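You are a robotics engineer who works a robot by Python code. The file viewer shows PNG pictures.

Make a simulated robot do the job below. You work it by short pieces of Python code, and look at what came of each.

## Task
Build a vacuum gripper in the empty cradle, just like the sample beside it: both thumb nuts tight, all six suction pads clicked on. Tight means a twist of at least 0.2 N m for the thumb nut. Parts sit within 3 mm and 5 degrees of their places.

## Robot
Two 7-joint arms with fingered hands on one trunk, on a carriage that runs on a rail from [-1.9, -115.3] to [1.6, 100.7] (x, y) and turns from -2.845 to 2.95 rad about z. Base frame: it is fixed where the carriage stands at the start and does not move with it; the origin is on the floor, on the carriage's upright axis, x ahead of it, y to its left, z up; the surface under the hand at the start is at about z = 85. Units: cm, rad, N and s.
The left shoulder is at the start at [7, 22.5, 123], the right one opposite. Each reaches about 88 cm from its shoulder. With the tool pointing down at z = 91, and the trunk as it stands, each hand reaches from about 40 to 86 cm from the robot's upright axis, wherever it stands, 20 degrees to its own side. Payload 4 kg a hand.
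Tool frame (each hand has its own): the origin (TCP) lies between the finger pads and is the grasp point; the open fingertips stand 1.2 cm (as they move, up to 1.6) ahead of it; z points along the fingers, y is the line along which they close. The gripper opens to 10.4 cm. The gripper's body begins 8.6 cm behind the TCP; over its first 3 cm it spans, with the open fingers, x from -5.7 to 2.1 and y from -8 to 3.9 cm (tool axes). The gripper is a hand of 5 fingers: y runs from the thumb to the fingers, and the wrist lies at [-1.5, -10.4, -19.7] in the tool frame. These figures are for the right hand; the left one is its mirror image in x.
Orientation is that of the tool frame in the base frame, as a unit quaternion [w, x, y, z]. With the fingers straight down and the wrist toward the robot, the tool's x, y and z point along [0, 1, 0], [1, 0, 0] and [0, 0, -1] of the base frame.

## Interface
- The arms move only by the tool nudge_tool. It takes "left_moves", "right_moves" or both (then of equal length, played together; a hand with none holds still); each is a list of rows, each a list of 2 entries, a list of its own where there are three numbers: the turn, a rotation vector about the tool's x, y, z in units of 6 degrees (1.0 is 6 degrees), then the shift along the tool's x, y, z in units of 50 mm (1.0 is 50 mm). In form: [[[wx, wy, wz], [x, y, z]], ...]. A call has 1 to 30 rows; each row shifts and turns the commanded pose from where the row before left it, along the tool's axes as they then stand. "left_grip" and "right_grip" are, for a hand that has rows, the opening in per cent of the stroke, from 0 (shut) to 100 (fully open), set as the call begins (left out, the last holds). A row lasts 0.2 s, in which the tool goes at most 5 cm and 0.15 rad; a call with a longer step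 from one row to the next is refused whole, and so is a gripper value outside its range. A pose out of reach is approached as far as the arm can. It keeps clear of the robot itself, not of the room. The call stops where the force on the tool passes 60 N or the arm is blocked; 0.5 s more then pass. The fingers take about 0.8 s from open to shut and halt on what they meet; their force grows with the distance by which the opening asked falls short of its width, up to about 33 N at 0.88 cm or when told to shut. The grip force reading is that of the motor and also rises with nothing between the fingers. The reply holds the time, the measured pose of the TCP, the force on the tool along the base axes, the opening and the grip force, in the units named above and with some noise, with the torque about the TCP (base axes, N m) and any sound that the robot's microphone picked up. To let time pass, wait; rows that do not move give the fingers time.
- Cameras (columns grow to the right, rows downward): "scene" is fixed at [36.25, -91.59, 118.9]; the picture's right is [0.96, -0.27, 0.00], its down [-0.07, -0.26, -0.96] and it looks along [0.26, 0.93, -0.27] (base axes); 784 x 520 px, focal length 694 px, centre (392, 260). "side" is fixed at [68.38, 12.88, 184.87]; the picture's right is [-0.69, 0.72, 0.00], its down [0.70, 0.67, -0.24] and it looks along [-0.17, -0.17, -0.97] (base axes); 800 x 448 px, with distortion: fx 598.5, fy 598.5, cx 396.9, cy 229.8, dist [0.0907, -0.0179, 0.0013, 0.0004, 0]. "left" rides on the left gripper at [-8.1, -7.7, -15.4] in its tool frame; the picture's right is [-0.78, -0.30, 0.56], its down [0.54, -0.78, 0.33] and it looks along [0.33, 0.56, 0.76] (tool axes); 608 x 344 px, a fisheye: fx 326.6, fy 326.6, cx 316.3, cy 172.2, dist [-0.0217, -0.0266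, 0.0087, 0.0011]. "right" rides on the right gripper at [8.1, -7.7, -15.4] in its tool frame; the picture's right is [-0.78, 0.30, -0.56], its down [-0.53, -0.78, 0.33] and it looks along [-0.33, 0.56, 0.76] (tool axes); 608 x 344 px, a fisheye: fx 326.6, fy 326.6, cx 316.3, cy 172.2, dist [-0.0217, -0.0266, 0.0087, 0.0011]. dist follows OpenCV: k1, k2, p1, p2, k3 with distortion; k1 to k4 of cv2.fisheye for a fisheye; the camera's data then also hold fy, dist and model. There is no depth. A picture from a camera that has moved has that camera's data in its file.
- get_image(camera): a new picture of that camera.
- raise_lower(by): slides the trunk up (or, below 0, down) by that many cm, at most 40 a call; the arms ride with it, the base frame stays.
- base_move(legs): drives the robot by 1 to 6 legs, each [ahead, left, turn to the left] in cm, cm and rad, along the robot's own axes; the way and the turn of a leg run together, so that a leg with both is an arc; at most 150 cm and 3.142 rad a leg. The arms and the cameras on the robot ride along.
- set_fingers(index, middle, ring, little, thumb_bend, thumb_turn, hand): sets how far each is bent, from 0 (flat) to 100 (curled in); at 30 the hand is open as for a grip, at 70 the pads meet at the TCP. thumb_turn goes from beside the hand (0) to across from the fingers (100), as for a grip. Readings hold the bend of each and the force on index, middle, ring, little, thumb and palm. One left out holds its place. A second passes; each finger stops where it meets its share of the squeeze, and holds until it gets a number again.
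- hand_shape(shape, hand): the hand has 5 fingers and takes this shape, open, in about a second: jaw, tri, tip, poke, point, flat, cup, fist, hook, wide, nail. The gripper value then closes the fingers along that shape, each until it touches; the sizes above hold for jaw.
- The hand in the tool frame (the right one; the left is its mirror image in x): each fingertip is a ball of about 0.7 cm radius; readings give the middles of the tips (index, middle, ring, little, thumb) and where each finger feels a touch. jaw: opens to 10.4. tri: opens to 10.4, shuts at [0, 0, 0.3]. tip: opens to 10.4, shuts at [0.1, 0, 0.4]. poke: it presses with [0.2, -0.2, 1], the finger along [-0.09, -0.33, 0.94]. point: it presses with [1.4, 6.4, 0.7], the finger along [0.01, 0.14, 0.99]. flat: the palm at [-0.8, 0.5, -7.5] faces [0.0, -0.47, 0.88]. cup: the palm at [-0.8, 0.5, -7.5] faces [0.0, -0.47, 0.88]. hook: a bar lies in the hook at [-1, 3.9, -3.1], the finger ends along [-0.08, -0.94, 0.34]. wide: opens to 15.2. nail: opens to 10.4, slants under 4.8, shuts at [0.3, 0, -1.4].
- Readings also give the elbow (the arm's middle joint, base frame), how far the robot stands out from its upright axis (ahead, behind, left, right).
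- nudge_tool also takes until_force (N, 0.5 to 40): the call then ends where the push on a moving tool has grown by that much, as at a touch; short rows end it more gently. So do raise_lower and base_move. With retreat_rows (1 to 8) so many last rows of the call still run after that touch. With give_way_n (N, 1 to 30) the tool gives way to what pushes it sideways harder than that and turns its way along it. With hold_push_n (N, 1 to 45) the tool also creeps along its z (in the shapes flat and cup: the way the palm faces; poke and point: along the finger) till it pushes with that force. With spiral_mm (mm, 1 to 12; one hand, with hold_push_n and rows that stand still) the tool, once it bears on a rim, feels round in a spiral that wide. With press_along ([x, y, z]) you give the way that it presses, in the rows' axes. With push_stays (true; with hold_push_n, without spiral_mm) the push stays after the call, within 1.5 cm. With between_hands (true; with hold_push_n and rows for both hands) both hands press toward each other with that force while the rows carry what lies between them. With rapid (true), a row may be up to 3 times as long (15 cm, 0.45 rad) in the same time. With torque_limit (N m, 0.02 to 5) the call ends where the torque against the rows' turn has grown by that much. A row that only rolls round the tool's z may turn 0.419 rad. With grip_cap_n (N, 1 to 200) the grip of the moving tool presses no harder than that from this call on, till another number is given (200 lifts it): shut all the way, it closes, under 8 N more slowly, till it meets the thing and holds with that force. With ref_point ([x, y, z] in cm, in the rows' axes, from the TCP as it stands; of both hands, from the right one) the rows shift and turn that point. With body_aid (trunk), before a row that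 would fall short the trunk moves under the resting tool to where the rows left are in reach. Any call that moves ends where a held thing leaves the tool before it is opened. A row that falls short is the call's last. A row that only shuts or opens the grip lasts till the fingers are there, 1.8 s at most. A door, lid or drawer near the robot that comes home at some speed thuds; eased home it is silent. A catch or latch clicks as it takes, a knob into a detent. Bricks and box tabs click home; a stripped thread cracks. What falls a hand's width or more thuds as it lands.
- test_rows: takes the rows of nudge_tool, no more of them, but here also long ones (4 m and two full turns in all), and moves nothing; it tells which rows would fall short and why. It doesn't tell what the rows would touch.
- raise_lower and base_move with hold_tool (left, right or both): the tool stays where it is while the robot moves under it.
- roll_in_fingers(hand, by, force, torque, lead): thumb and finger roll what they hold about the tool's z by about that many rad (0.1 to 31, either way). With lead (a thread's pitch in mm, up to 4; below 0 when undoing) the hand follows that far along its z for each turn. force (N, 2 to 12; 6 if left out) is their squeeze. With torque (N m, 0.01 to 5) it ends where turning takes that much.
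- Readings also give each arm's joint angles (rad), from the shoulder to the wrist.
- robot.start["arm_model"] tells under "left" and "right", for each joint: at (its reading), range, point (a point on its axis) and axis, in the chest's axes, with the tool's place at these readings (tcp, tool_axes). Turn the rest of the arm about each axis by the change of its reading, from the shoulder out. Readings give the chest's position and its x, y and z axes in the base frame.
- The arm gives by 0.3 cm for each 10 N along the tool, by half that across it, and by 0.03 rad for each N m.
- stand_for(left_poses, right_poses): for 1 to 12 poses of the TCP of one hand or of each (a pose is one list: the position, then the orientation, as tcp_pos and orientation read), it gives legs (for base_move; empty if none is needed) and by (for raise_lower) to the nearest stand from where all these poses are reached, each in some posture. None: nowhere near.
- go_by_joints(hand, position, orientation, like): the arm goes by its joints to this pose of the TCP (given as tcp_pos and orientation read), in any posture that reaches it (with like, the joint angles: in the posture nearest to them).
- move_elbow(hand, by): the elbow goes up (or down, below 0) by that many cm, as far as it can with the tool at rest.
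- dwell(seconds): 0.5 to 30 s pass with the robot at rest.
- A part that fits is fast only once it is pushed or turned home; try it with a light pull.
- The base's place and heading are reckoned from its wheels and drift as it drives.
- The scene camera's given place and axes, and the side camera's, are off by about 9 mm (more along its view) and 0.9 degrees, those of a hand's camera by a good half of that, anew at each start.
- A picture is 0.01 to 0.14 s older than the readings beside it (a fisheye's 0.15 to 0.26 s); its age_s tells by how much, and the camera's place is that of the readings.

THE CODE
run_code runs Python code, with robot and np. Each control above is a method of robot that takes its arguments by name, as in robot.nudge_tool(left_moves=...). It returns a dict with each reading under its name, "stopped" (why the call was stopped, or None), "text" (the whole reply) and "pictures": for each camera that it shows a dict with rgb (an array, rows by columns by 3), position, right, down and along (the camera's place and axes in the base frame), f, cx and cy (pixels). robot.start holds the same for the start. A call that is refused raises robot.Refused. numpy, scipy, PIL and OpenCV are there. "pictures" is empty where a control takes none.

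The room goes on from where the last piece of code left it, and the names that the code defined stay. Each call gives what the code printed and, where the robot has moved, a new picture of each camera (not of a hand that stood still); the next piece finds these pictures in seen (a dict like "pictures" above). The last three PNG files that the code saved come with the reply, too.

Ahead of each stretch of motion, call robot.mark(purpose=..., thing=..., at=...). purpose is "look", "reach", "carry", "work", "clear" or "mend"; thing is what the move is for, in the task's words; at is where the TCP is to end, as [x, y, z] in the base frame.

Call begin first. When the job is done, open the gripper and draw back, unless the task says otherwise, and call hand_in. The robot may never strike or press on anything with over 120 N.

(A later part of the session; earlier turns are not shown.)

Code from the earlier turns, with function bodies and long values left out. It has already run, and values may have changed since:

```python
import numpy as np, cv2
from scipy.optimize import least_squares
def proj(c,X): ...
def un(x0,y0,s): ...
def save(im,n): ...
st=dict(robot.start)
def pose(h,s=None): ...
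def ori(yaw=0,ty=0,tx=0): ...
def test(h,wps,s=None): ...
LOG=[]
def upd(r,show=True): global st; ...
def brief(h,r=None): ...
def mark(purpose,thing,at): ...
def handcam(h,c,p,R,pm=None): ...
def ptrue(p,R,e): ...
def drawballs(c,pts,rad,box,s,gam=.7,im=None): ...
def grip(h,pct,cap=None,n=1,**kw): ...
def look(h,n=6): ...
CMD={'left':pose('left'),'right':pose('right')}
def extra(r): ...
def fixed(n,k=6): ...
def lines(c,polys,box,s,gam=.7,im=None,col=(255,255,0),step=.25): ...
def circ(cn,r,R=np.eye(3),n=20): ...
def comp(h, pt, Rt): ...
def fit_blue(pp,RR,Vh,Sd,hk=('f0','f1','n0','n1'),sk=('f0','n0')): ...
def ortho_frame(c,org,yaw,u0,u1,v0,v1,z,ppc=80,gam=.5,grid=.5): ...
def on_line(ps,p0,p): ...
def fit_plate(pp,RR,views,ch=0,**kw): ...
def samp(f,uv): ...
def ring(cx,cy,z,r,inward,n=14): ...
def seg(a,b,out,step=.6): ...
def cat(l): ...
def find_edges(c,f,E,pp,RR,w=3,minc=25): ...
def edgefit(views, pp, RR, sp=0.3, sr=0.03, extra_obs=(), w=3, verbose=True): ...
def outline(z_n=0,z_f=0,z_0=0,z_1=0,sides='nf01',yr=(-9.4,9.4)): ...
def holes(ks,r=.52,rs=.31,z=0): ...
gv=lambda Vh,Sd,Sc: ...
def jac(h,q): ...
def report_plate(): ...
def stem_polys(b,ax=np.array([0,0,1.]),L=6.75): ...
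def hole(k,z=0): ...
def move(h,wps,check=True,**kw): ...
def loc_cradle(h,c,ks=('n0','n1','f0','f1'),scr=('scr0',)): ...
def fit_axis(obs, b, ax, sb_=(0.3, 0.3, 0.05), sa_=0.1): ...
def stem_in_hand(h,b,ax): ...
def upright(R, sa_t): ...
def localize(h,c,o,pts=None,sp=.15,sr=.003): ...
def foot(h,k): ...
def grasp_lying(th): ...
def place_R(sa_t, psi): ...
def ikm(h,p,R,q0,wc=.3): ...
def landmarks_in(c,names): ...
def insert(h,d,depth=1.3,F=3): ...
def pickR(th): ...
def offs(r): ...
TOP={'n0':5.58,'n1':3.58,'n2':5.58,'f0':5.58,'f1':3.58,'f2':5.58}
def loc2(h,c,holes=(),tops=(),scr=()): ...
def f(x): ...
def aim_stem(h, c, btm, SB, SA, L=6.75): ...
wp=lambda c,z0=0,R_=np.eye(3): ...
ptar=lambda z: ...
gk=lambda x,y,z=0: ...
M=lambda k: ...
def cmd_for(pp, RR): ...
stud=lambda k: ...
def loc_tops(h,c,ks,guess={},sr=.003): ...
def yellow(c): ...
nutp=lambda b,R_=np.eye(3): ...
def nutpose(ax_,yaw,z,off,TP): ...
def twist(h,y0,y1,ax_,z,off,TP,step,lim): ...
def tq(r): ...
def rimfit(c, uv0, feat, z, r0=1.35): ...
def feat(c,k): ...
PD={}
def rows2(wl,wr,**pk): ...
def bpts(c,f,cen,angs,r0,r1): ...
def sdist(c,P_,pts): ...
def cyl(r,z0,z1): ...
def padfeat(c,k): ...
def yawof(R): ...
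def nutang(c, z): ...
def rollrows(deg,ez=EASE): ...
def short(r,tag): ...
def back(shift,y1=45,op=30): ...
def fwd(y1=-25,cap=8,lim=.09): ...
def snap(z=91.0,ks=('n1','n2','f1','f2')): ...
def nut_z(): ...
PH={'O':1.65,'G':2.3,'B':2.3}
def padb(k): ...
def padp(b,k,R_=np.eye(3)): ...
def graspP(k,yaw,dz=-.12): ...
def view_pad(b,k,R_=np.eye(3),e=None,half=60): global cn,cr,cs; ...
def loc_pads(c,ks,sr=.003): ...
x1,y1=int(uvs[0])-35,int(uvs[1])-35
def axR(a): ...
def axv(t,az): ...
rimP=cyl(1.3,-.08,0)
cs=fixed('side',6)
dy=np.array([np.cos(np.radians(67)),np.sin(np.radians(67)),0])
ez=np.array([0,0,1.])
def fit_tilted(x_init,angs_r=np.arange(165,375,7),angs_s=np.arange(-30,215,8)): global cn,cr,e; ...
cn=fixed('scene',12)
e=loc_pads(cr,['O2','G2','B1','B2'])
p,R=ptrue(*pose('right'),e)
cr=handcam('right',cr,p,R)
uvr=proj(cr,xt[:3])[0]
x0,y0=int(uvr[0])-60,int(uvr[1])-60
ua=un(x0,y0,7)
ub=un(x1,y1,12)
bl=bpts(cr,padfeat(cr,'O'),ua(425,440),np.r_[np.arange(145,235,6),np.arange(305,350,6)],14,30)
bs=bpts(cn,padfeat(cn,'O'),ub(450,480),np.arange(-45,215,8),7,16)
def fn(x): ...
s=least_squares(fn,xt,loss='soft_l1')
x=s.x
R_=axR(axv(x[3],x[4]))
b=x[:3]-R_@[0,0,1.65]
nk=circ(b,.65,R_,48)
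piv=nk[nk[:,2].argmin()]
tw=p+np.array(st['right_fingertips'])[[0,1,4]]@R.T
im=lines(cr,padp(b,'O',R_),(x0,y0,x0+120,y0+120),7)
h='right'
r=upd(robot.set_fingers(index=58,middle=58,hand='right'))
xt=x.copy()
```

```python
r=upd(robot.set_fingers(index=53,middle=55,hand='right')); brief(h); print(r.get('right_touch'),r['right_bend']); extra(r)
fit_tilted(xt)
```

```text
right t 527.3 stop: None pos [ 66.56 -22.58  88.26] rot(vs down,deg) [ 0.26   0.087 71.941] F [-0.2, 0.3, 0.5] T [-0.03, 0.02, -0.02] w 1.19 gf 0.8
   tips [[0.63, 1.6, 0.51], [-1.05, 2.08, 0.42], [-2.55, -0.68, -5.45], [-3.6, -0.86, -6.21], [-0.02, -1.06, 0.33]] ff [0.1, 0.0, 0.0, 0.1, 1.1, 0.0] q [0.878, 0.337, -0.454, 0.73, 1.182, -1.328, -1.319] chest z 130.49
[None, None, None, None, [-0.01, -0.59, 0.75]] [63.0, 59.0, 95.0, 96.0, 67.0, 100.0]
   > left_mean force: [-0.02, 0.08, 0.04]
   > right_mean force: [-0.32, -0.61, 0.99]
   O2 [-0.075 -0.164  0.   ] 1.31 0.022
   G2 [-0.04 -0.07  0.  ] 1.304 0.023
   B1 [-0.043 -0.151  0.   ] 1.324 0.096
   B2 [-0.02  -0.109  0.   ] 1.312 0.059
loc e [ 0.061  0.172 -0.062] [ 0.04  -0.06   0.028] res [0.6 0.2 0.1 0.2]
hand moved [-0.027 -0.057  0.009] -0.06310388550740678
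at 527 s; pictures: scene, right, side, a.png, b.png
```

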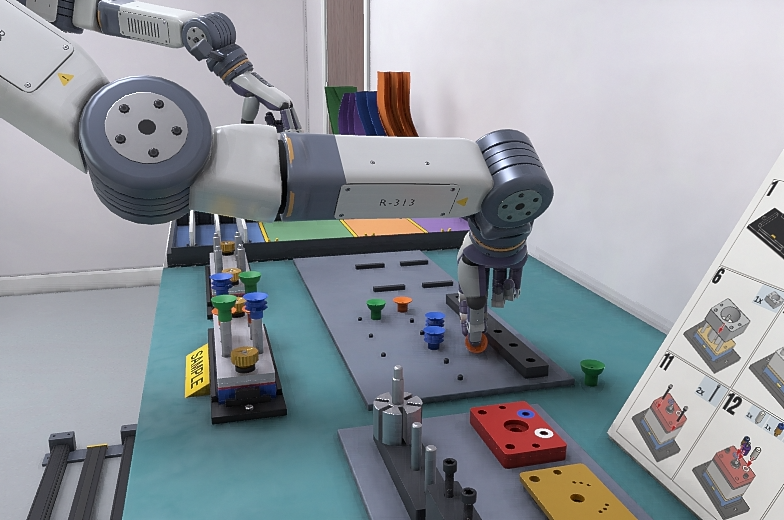

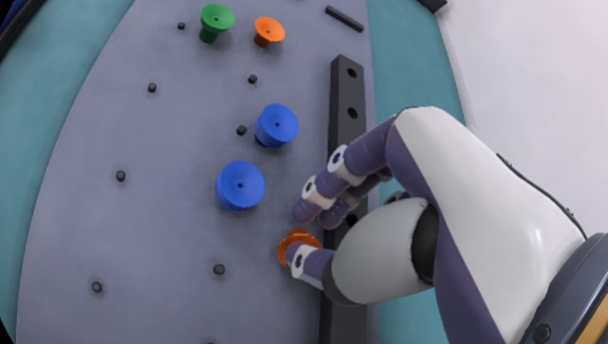

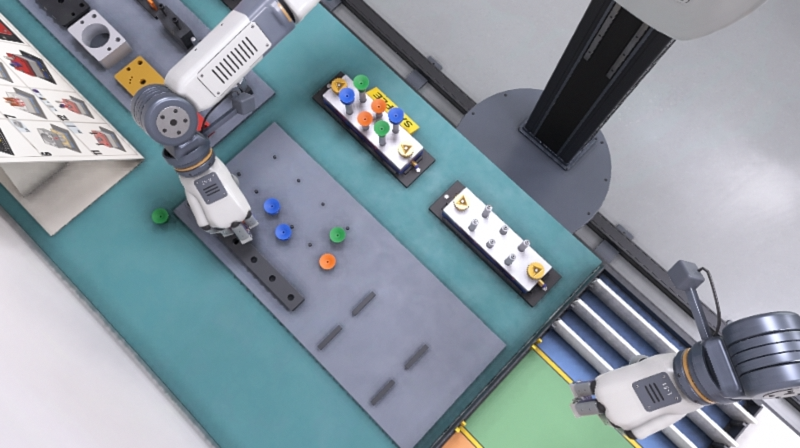

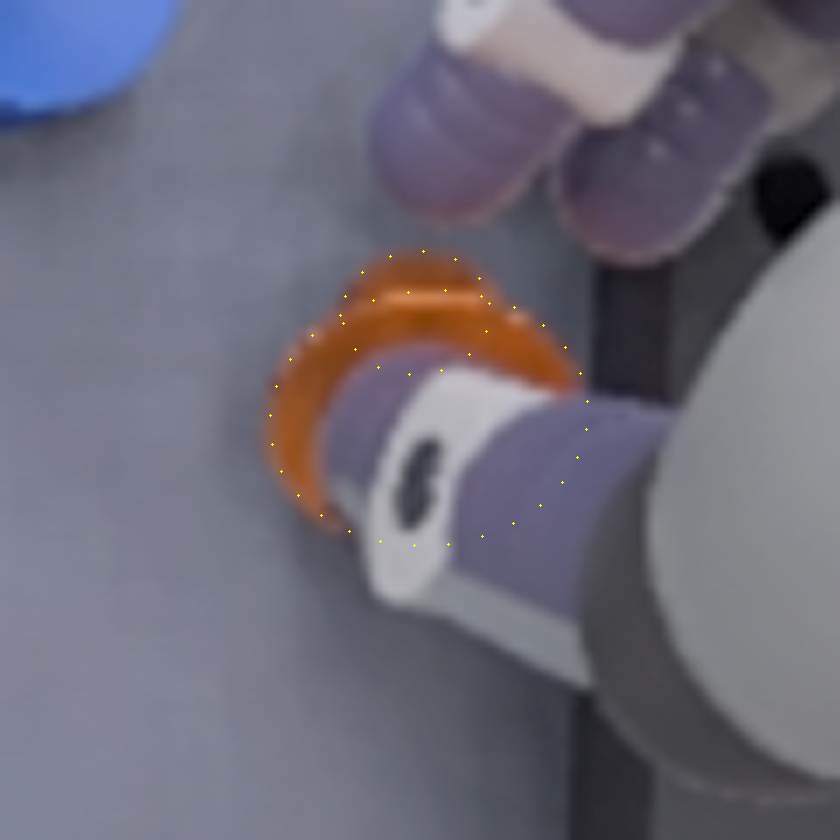

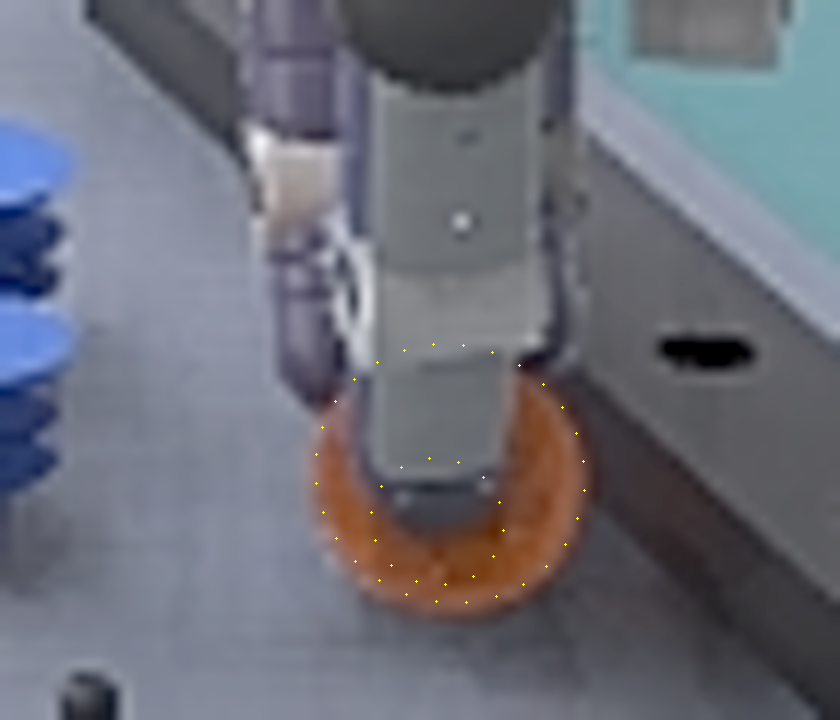

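```python
h='right'; pc_,Rc=CMD[h]
arc=[(.25,.28),(.65,.41),(1.1,.46),(1.5,.44),(1.82,.46),(1.9,.8),(1.9,1.6)]
mark('mend','suction pad',pc_+1.9*dy+1.6*ez)
r=move(h,[(pc_+a*dy+b_*ez,Rc) for a,b_ in arc],vmax=.3,acc=.25,rnd=.15,hold=1,until_force=5)
fit_tilted(np.r_[PD['O1'][:2]+[.45,.75],87.52,0.001,0.]); print(st.get('right_touch'))
```

```text
right t 530.3 stop: None pos [ 67.35 -20.8   89.8 ] rot(vs down,deg) [ 0.26   0.087 71.941] F [-0.5, -0.1, -0.9] T [-0.05, 0.0, 0.01] w 2.65 gf 0.1
   tips [[0.6, 3.04, 0.52], [-1.12, 2.6, 0.35], [-2.55, -0.68, -5.45], [-3.6, -0.86, -6.21], [-0.02, -1.06, 0.33]] ff [0.0, 0.0, 0.0, 0.1, 0.0, 0.1] q [0.902, 0.314, -0.463, 0.742, 1.166, -1.337, -1.276] chest z 130.49
   err [ 0.018  0.011 -0.09 ] [0. 0. 0.]
   O2 [-0.02  -0.073  0.   ] 1.311 0.017
   G2 [-0.014  0.012  0.   ] 1.305 0.017
   B1 [-0.017 -0.123  0.   ] 1.334 0.053
   B2 [ 0.017 -0.069  0.   ] 1.319 0.067
loc e [ 0.044  0.159 -0.128] [ 0.034 -0.081  0.086] res [0.4 0.3 0.1 0.2]
hand moved [0.746 1.71  1.483] 1.8659020919408338
[None, None, None, None, [-0.01, -0.59, 0.75]]
at 530 s; pictures: scene, right, side, a.png, b.png
```

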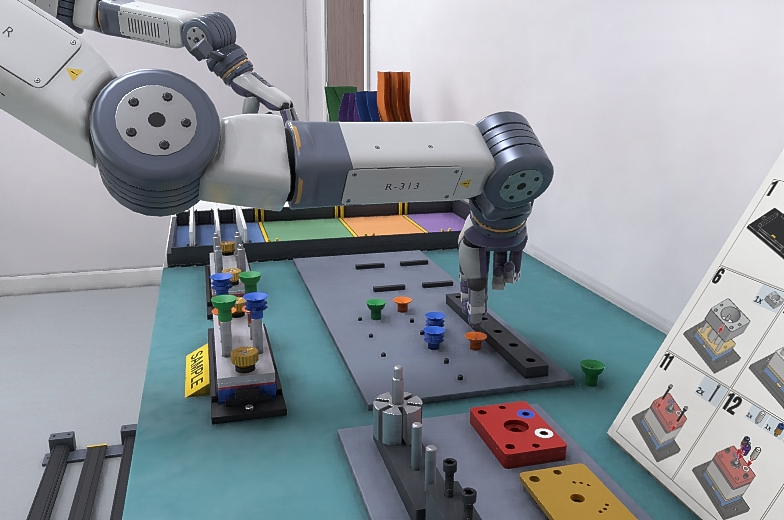

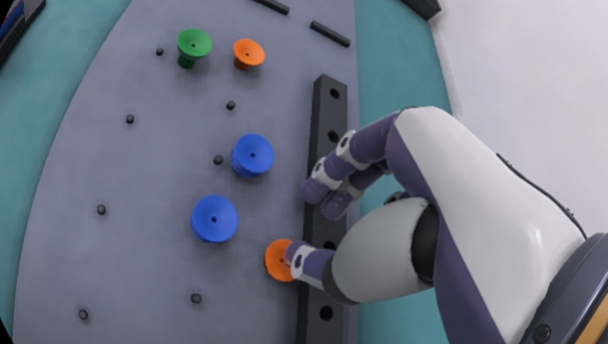

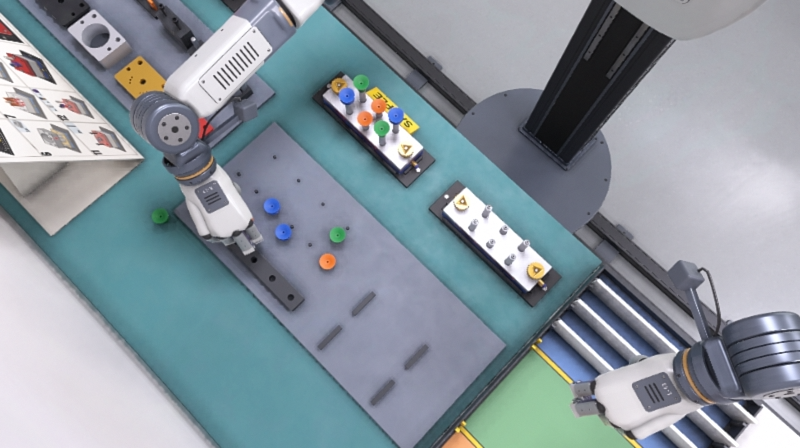

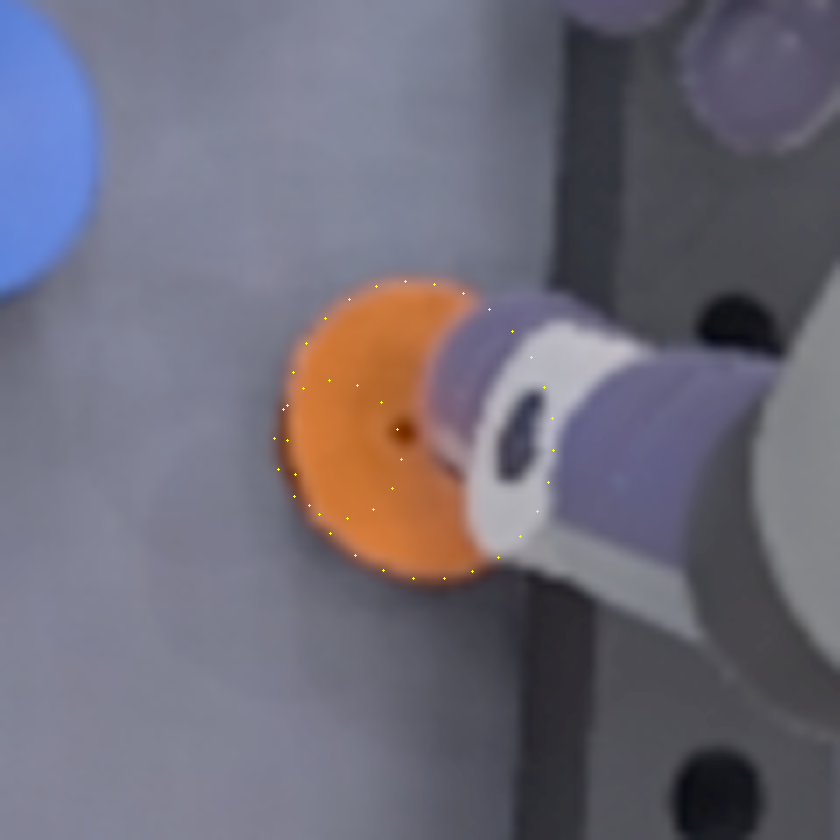

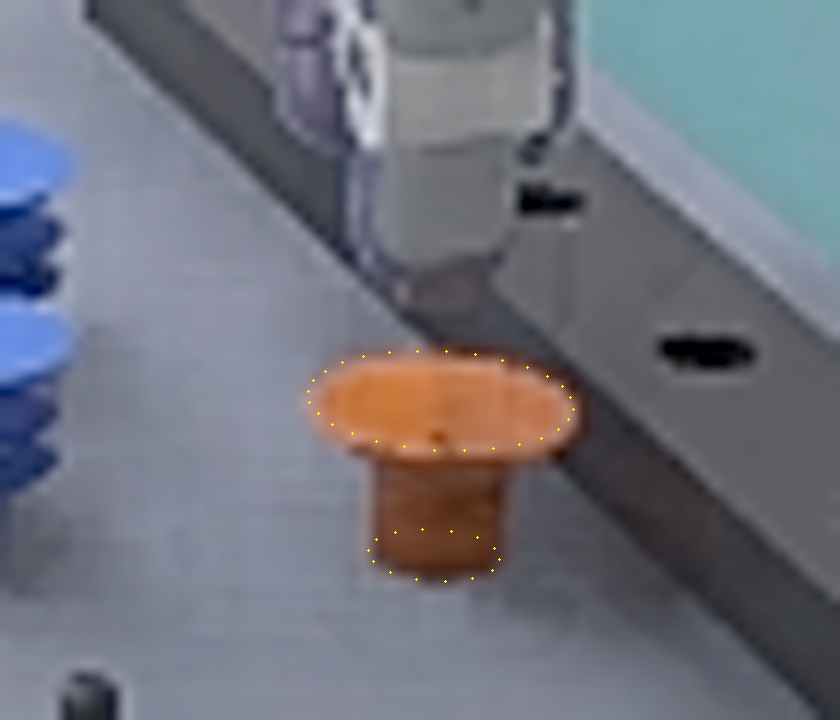

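```python
h='right'
bl=bpts(cr,padfeat(cr,'O'),proj(cr,np.r_[PD['O1'][:2]+[.45,.75],87.52])[0],np.r_[np.arange(70,135,6),np.arange(200,290,6)],14,30)
bs=bpts(cn,padfeat(cn,'O'),ub(445,405),np.r_[np.arange(-10,25,6),np.arange(160,200,6)],7,16)
s=least_squares(lambda x:np.r_[sdist(cr,np.r_[x,87.52]+rimP,bl)/.3,sdist(cn,np.r_[x,87.52]+rimP,bs)/.3],PD['O1'][:2]+[.45,.75],loss='soft_l1'); print(s.x,np.round(s.fun,1))
PD['O1']=np.r_[s.x,87.52]
TPN=np.array([0,.1,0.])
def lowP(k,yaw,hh=1.3): R_=ori(yaw); return padb(k)+[0,0,hh]-R_@TPN,R_
for k,ys in [('O1',(80,86,90)),('O2',(55,70)),('G2',(0,30,60,100,120)),('B1',(0,-20,20)),('B2',(0,20)),('G1',(-20,0,20,40))]:
    for y in ys:
        pg,Rg=lowP(k,y); print(k,y,test(h,[(pg+[0,0,4],Rg),(pg,Rg)]).split('\n')[0][:230])
print(st['trunk travel left (down, up)'])
```

```text
[ 67.093 -21.876] [ 0.5  0.5  0.2  0.1 -0.4 -0.7 -0.9 -0.4 -0.1 -0.4 -0.1  0.5  0.4  1.2  0.4 -0.5 -0.1 -0.1 -0.4 -0.2  0.1  0.  -0.5 -0.2  0.2  0.5 -1.  -0.5 -0.3  0.3  1.1
  2.2  1.9  1.9  1.1 -0.  -1.  -1.8 -1.5]
O1 80 every row is in reach
O1 86 every row is in reach
O1 90 right hand would fall short: row 2 (row 2: the arm is stretched; short by 1.7 cm and 0.0 rad; the last pose is in reach with the trunk moved by -5.0 cm; with body_aid the robot looks for a place from which the rows are in reach)
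O2 55 every row is in reach
O2 70 every row is in reach
G2 0 every row is in reach
G2 30 every row is in reach
G2 60 every row is in reach
G2 100 every row is in reach
G2 120 every row is in reach
B1 0 every row is in reach
B1 -20 every row is in reach
B1 20 every row is in reach
B2 0 every row is in reach
B2 20 every row is in reach
G1 -20 every row is in reach
G1 0 every row is in reach
G1 20 every row is in reach
G1 40 right hand would fall short: row 1, 2 (row 1: the arm is stretched; short by 4.2 cm and 0.157 rad; the last pose is in reach with the trunk moved by -10.0 cm; with body_aid the robot looks for a place from which the rows are in re
[-80.1, 13.9]
at 530 s; pictures: scene, side
```

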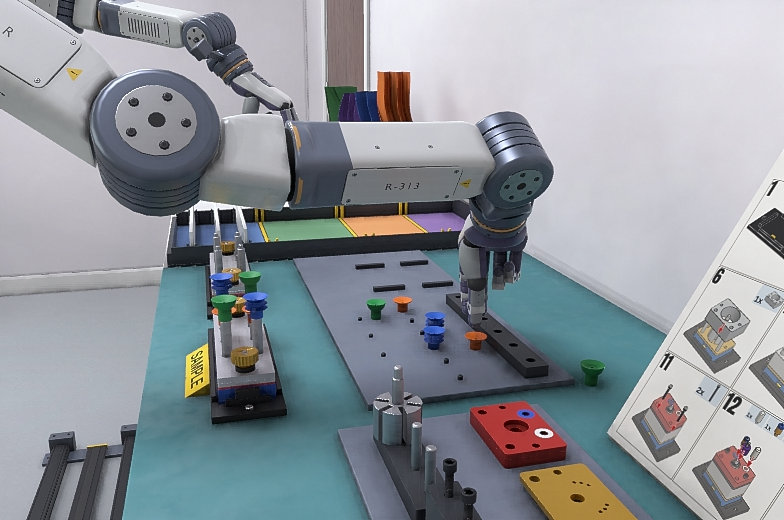

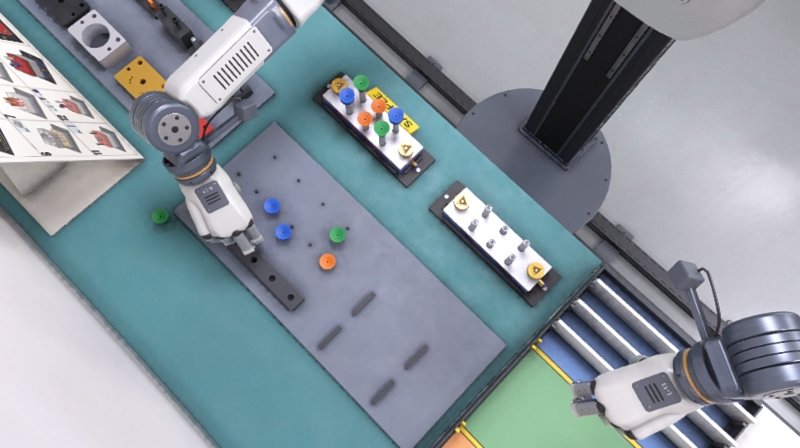

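```python
h='right'
pg,Rg=lowP('O1',82)
ptrue_now=ptrue(*pose(h),e)[0]; offc=CMD[h][0]-ptrue_now; print('cmd-true',offc)
mark('reach','suction pad',pg)
r=move(h,[(pg+offc+[0,0,2.5],Rg),(pg+offc+[0,0,1.9],Rg)],grip=30,grip_cap_n=10,vmax=1.2,acc=.5,hold=2,rnd=.5)
cr=look('right',6); e=loc_pads(cr,['O1','O2','G2','B1','B2']); print(ptrue(*pose('right'),e)[0]-pg)
view_pad(padb('O1'),'O1',e=e)
```

```text
cmd-true [-0.062 -0.17   0.218]
right t 531.7 stop: None pos [ 67.04 -22.06  89.13] rot(vs down,deg) [ 0.265 -0.088 81.853] F [-0.6, 0.0, -0.5] T [0.0, -0.01, -0.02] w 3.09 gf 0.1
   tips [[0.9, 2.39, 0.33], [-0.85, 2.36, 0.42], [-2.55, -0.68, -5.45], [-3.6, -0.86, -6.21], [0.0, -2.35, 0.24]] ff [0.0, 0.0, 0.0, 0.0, 0.0, 0.1] q [0.993, 0.283, -0.475, 0.534, 1.203, -1.412, -1.536] chest z 130.49
   err [ 0.023  0.086 -0.158] [ 0.237  0.098 -0.147]
   > left_mean force: [-0.04, -0.34, -0.05]
   > right_mean force: [0.3, 0.13, 0.15]
   O1 [ 0.019 -0.188  0.   ] 1.322 0.022
   O2 [ 0.029 -0.219  0.   ] 1.309 0.018
   G2 [ 0.058 -0.118  0.   ] 1.298 0.028
   B1 [ 0.038 -0.161  0.   ] 1.32 0.077
   B2 [ 0.059 -0.138  0.   ] 1.307 0.074
loc e [-0.031  0.177 -0.007] [ 0.038 -0.128  0.116] res [0.2 0.5 0.1 0.  0.3]
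[-0.07   0.092  1.953]
at 532 s; pictures: scene, right, side, a.png, b.png
```

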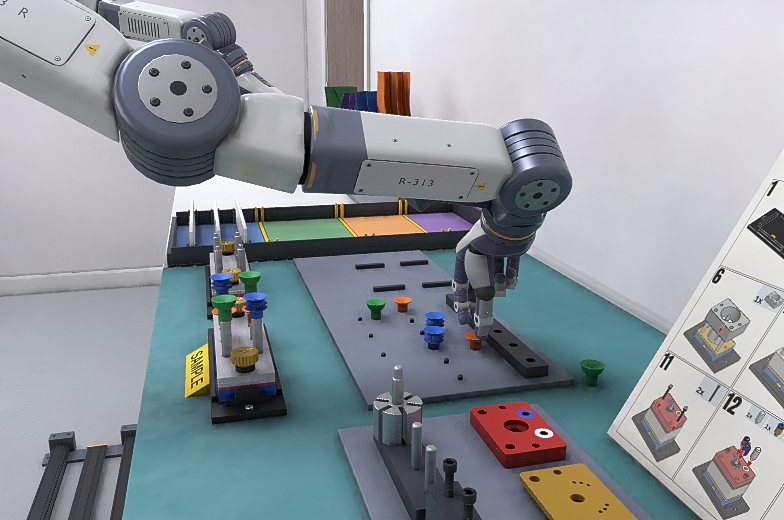

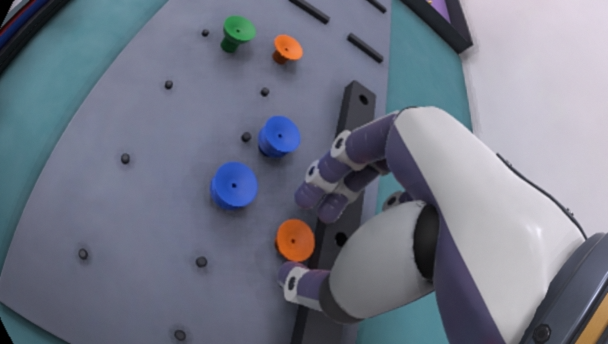

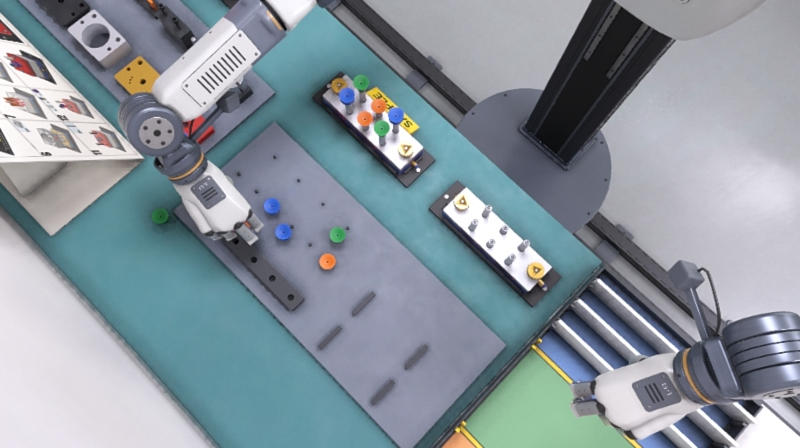

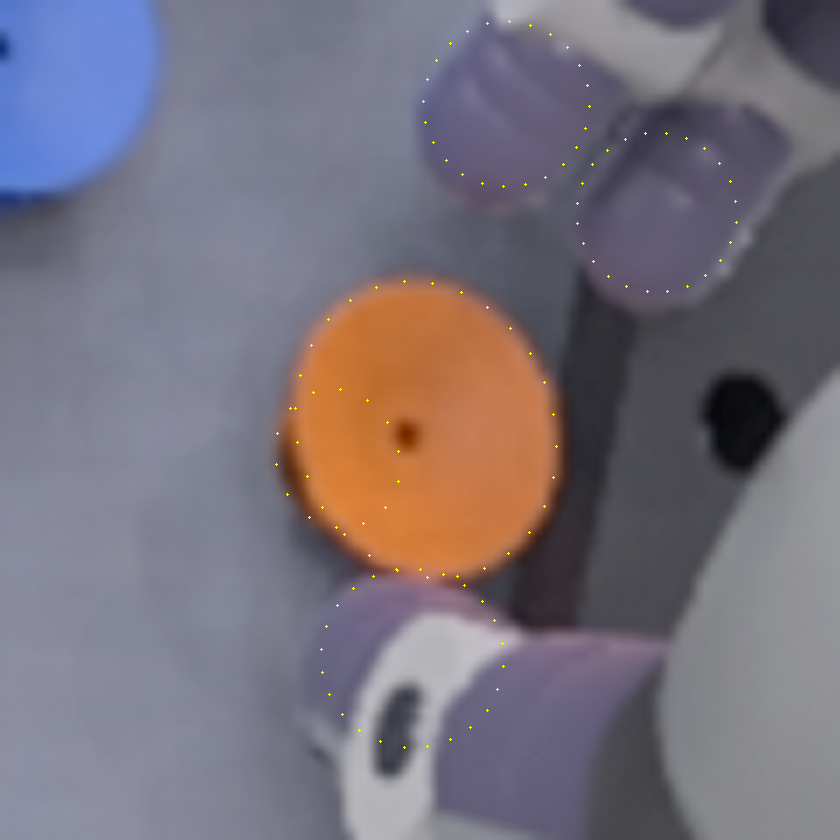

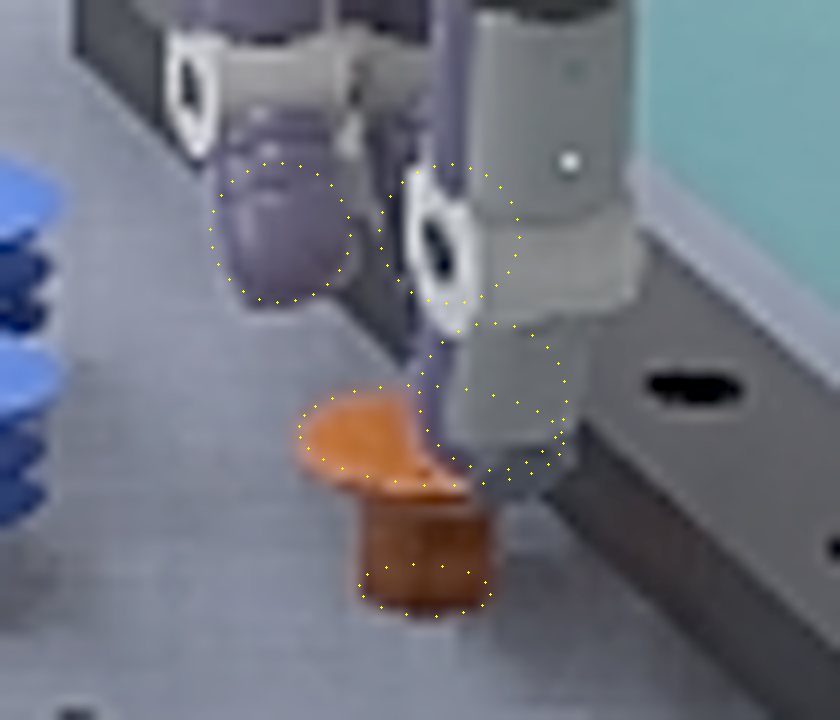

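```python
h='right'; pc_,Rc=CMD[h]; d=np.array([.04,-.11,-2.08])
r=move(h,[(pc_+d*[1,1,.3],Rc),(pc_+d,Rc)],vmax=.45,acc=.25,rnd=.3,until_force=2,hold=1)
cr=look('right',4); e=loc_pads(cr,['O1','O2','G2','B1','B2']); print(ptrue(*pose('right'),e)[0]-pg, r.get('right_touch'))
view_pad(padb('O1'),'O1',e=e)
```

```text
right t 533.6 stop: None pos [ 67.27 -22.17  87.12] rot(vs down,deg) [ 0.265 -0.088 81.853] F [0.9, -1.0, 0.6] T [-0.01, 0.04, -0.01] w 3.09 gf 0.1
   tips [[0.9, 2.39, 0.33], [-0.85, 2.36, 0.42], [-2.55, -0.68, -5.45], [-3.6, -0.86, -6.21], [0.0, -2.35, 0.24]] ff [0.0, 0.1, 0.0, 0.1, 0.0, 0.0] q [1.026, 0.246, -0.471, 0.384, 1.201, -1.365, -1.63] chest z 130.49
   err [ 0.213  0.086 -0.088] [ 0.237  0.098 -0.147]
   O1 [ 0.238 -0.087  0.   ] 1.332 0.031
   O2 [ 0.2   -0.039  0.   ] 1.317 0.025
   G2 [0.21  0.029 0.   ] 1.303 0.101
   B1 [ 0.223 -0.059  0.   ] 1.329 0.071
   B2 [ 0.255 -0.006  0.   ] 1.316 0.043
loc e [-0.193  0.116 -0.088] [ 0.045 -0.088  0.054] res [0.1 0.5 0.1 0.  0.4]
[-0.002 -0.078 -0.138] None
at 534 s; pictures: scene, right, side, a.png, b.png
```

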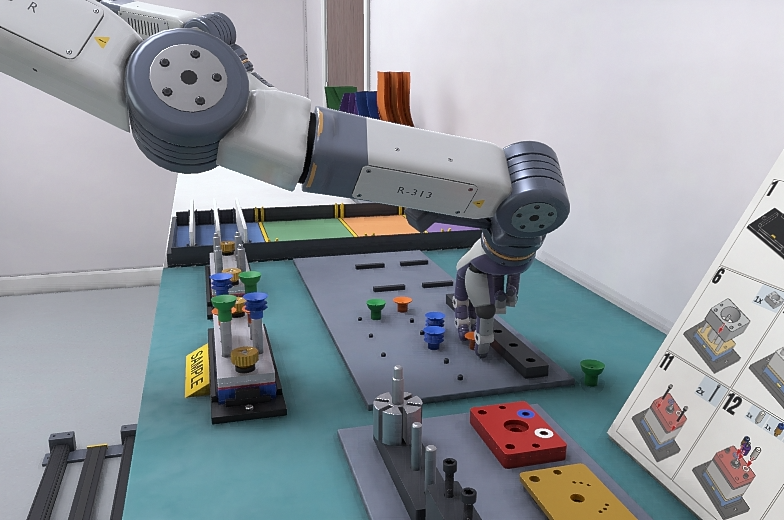

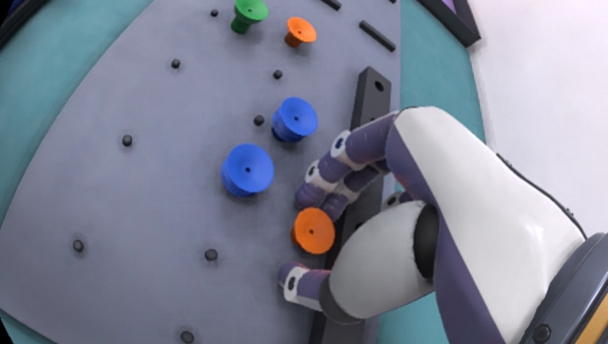

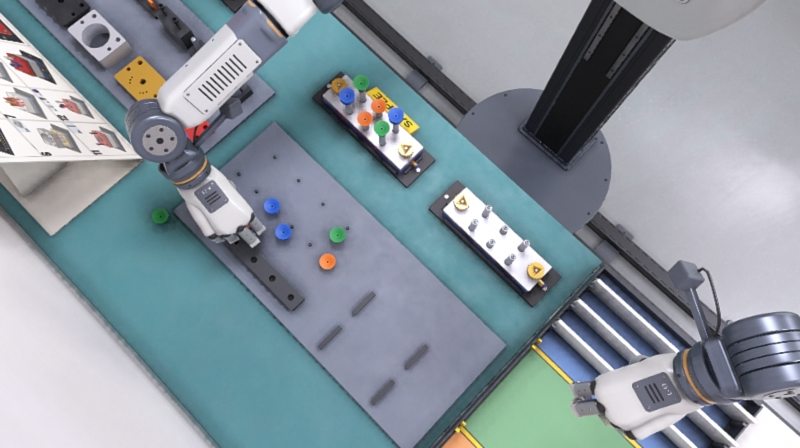

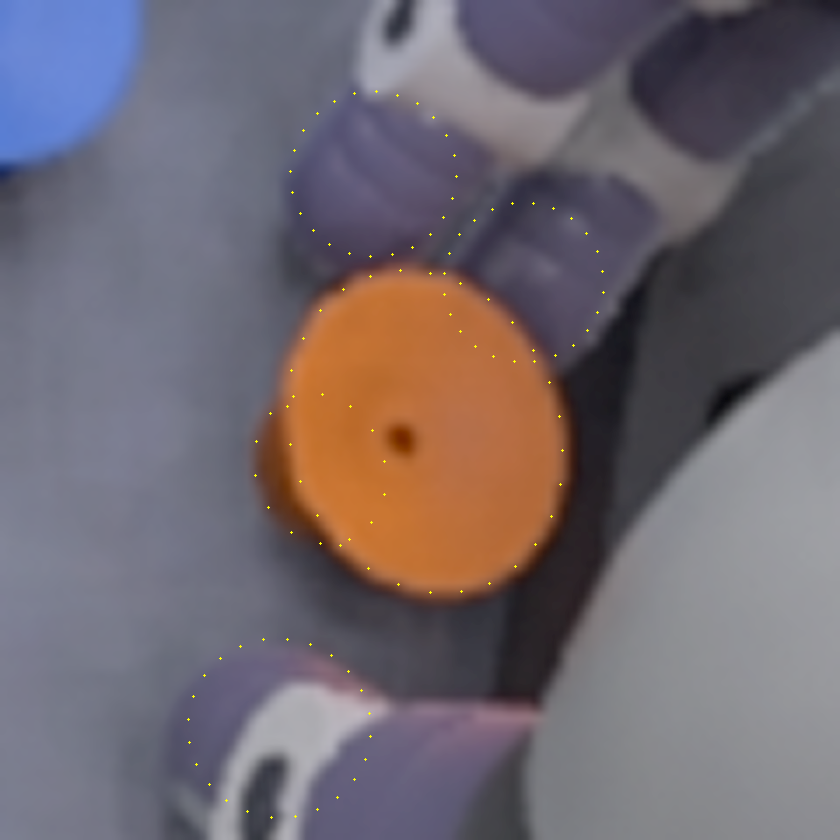

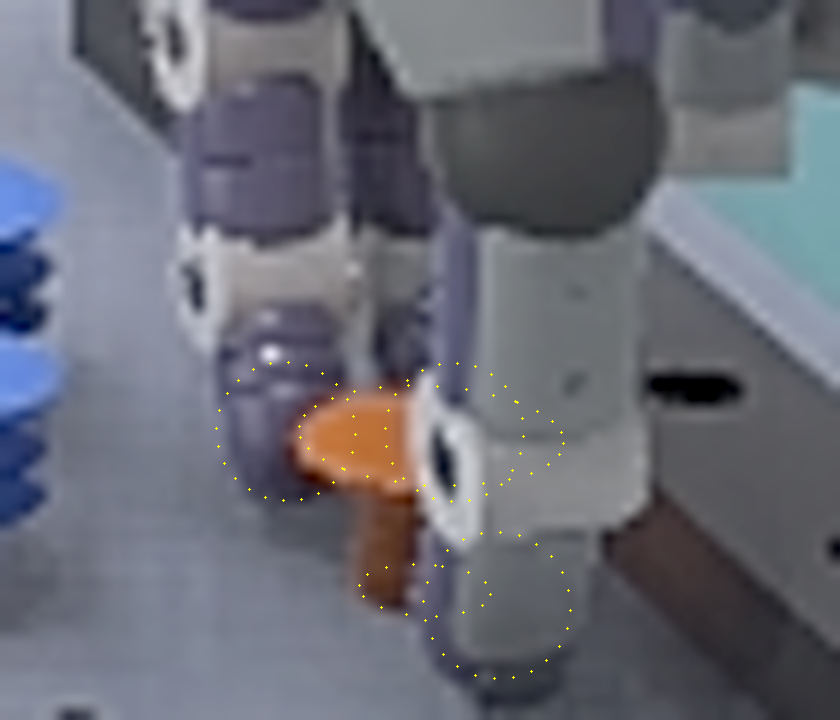

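```python
h='right'
r=grip(h,11,cap=3,n=1); print(r.get('right_touch')); extra(r)
def fit_pad(k,b0,R0=np.eye(3),ar=None,as_=None,cam_e=None,prior=None,show=True,off_s=(0,0)):
    # rim outline in the hand camera (and scene camera) -> foot of the neck and axis
    H=PH[k[0]]; top=b0+R0@[0,0,H]; rimP=cyl(1.3,-.06,0); a0=R0[:,2]
    ar=np.arange(0,360,8) if ar is None else ar
    for it in range(2):
        bl=bpts(cr,padfeat(cr,k[0]),proj(cr,top)[0],ar,14,31)
        bs=bpts(cn,padfeat(cn,k[0]),proj(cn,top)[0]+off_s,as_,1.5,15) if as_ is not None else None
        def fn(x):
            R_=axR([x[3],x[4],1]); P_=x[:3]+rimP@R_.T; o=[(sdist(cr,P_,bl)-x[5])/.25,[(x[5]-.2)/.15]]
            if bs is not None: o.append((sdist(cn,P_,bs-off_s)-.15)/.4)
            if prior: o.append(prior(x[:3]-R_@[0,0,H],R_))
            return np.concatenate(o+[x[3:5]/.5])
        s=least_squares(fn,np.r_[top,a0[:2]/a0[2],.2],loss='cauchy'); x=s.x; top=x[:3]; R_=axR([x[3],x[4],1]); a0=R_[:,2]
    sd=np.sqrt(np.diag(np.linalg.inv(s.jac.T@s.jac))); b=top-R_@[0,0,H]
    print('pad foot',b,'lean deg',np.degrees(np.arctan(x[3:5])),'sd',sd[:3],np.degrees(sd[3:5]),'bias',round(x[5],2),'mad',round(float(np.median(np.abs(s.fun[:len(bl)]))*.25),2))
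    return b,R_
def show_pad(b,k,R_,p,R,extra_polys=(),half=60):
    tw=p+np.array(st['right_fingertips'])[[0,1,4]]@R.T; top=np.array(b)+R_@[0,0,PH[k[0]]]
    uv=proj(cr,top)[0]; x0,y0=int(uv[0])-half,int(uv[1])-half; bx=(x0,y0,x0+2*half,y0+2*half); s=840//(2*half)
    save(lines(cr,padp(b,k,R_)+list(extra_polys),bx,s),'a.png')
    uv=proj(cn,top)[0]; x0,y0=int(uv[0])-30,int(uv[1])-22; bx=(x0,y0,x0+60,y0+55)
    save(lines(cn,padp(b,k,R_)+list(extra_polys),bx,14),'b.png')
cr=look('right',6); cn=fixed('scene',8); e=loc_pads(cr,['O2','G2','B1','B2']); p,R=ptrue(*pose(h),e); cr=handcam(h,cr,p,R)
b,R_=fit_pad('O1',padb('O1')+[0,0,.2],ar=np.r_[np.arange(-110,75,8),np.arange(190,250,8)])
print('in hand',R.T@(b-p),R.T@R_[:,2]); show_pad(b,'O1',R_,p,R)
```

```text
right t 534.8 stop: None pos [ 67.24 -22.21  87.09] rot(vs down,deg) [ 0.265 -0.088 81.853] F [-0.1, 1.0, -0.6] T [0.01, 0.01, -0.01] w 1.25 gf 2.3
   tips [[0.87, 1.04, 0.35], [-0.85, 1.11, 0.25], [-2.48, -0.74, -5.9], [-3.67, -0.81, -6.54], [0.11, -1.28, 0.23]] ff [0.3, 0.4, 0.0, 0.0, 0.7, 0.0] q [1.026, 0.246, -0.471, 0.386, 1.201, -1.365, -1.63] chest z 130.49
[[0.62, 0.81, -0.24], [-0.55, 0.67, -0.04], None, None, [-0.05, -0.86, -0.31]]
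   > left_mean force: [0.01, 0.06, -0.08]
   > right_mean force: [-0.05, -0.36, 0.28]
   O2 [ 0.157 -0.079  0.   ] 1.317 0.021
   G2 [ 0.172 -0.005  0.   ] 1.304 0.1
   B1 [ 0.186 -0.092  0.   ] 1.324 0.074
   B2 [ 0.209 -0.034  0.   ] 1.311 0.043
loc e [-0.165  0.133 -0.086] [ 0.049 -0.029  0.003] res [0.5 0.2 0.1 0.2]
pad foot [ 66.94  -22.151  86.416] lean deg [4.782 4.138] sd [0.065 0.05  0.107] [0.624 0.901] bias 0.2 mad 0.09
in hand [ 0.122 -0.095  0.588] [-0.07   0.088 -0.994]
at 535 s; pictures: scene, right, side, a.png, b.png
```

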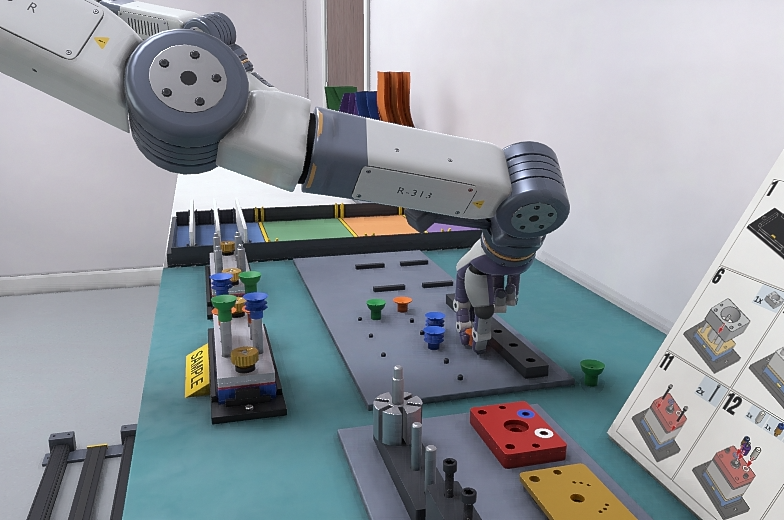

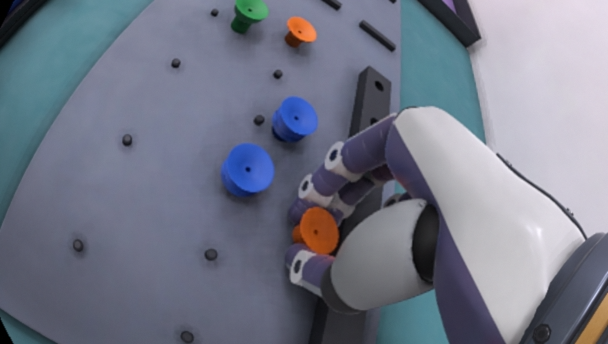

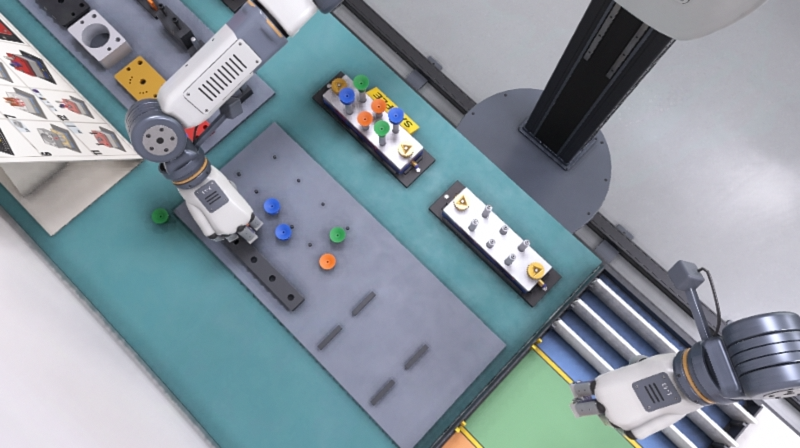

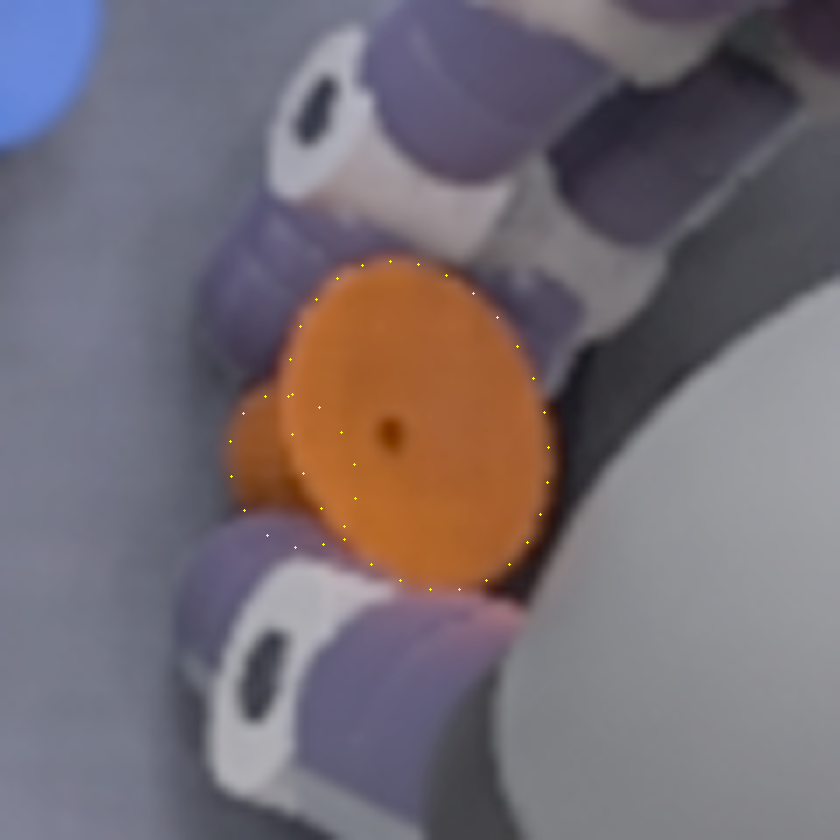

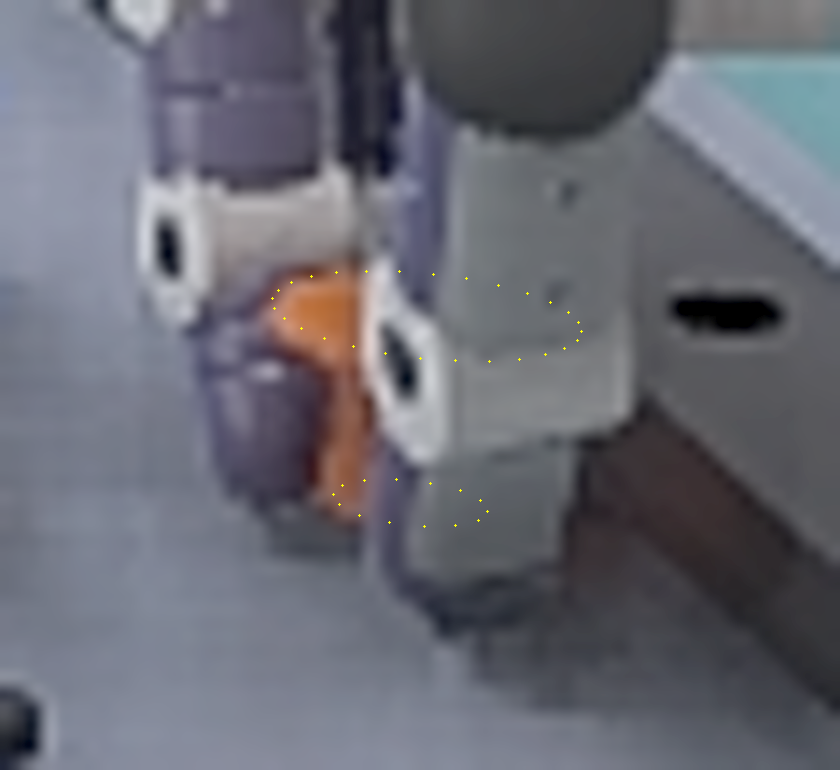

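```python
h='right'; pc_,Rc=CMD[h]
hp,ha=R.T@(b-p),R.T@R_[:,2]
K='n1'; T_=hole(K,TOP[K])
Rp=upright(ori(25),ha); pp=T_+[0,0,.7]-Rp@hp
mark('carry','suction pad',pp-[0,0,1.2])
wps=[(pc_+[-.3,0,4.5],Rc),(np.array([58,-12,97.]),ori(62)),(pp+[3.5,-2,5.2],Rp),(pp+[0,0,3],Rp),(pp,Rp)]
r=move(h,wps,vmax=3.4,wmax=.12,acc=.7,rnd=2.5,hold=2)
def aim_look(k,K,ks,ar=None):
    global cr,cn,cs,e,p,R,b,R_
    cr=look('right',6); cn=fixed('scene',8); cs=fixed('side',3)
    e,cr=loc_tops('right',cr,ks); p,R=ptrue(*pose('right'),e)
    b,R_=fit_pad(k,p+R@hp,axR(R@ha),ar=np.r_[np.arange(-110,75,8),np.arange(190,250,8)] if ar is None else ar)
    T_=hole(K,TOP[K]); print('in hand',R.T@(b-p),R.T@R_[:,2],' foot - nipple top',b-T_)
    show_pad(b,k,R_,p,R,[circ(hole(q,TOP[q]),.3,n=10) for q in TOP]+[circ(hole(K,TOP[K]-.6),.5,n=14)],half=84)
aim_look('O1',K,['n2','f2','n0'])
```

```text
right t 539.3 stop: None pos [39.13  9.98 92.55] rot(vs down,deg) [-2.696 -5.8   24.918] F [0.2, -0.5, 0.5] T [0.01, -0.01, 0.01] w 0.98 gf 0.6
   tips [[0.92, 1.03, 0.31], [-0.83, 1.01, 0.4], [-2.42, -0.78, -5.75], [-3.56, -0.8, -6.3], [0.04, -1.4, 0.3]] ff [0.5, 0.4, 0.1, 0.0, 0.8, 0.1] q [0.344, 0.077, -1.14, 1.979, -0.187, -1.543, 0.703] chest z 130.51
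   err [ 0.012 -0.129 -0.051] [ 0.164  0.07  -0.049]
   > left_mean force: [0.28, -0.17, 0.12]
   > right_mean force: [0.32, 0.11, -0.17]
loc e [ 0.456  0.168 -0.224] [-3.25   0.019  0.108] res [1.  8.2 0.2]
pad foot [39.655 10.037 91.459] lean deg [-0.44   1.709] sd [0.123 0.045 0.128] [0.861 0.927] bias 0.2 mad 0.09
in hand [-0.027 -0.04   0.875] [-0.088  0.069 -0.994]  foot - nipple top [ 0.61  -0.128  0.159]
at 539 s; pictures: scene, right, side, a.png, b.png
```

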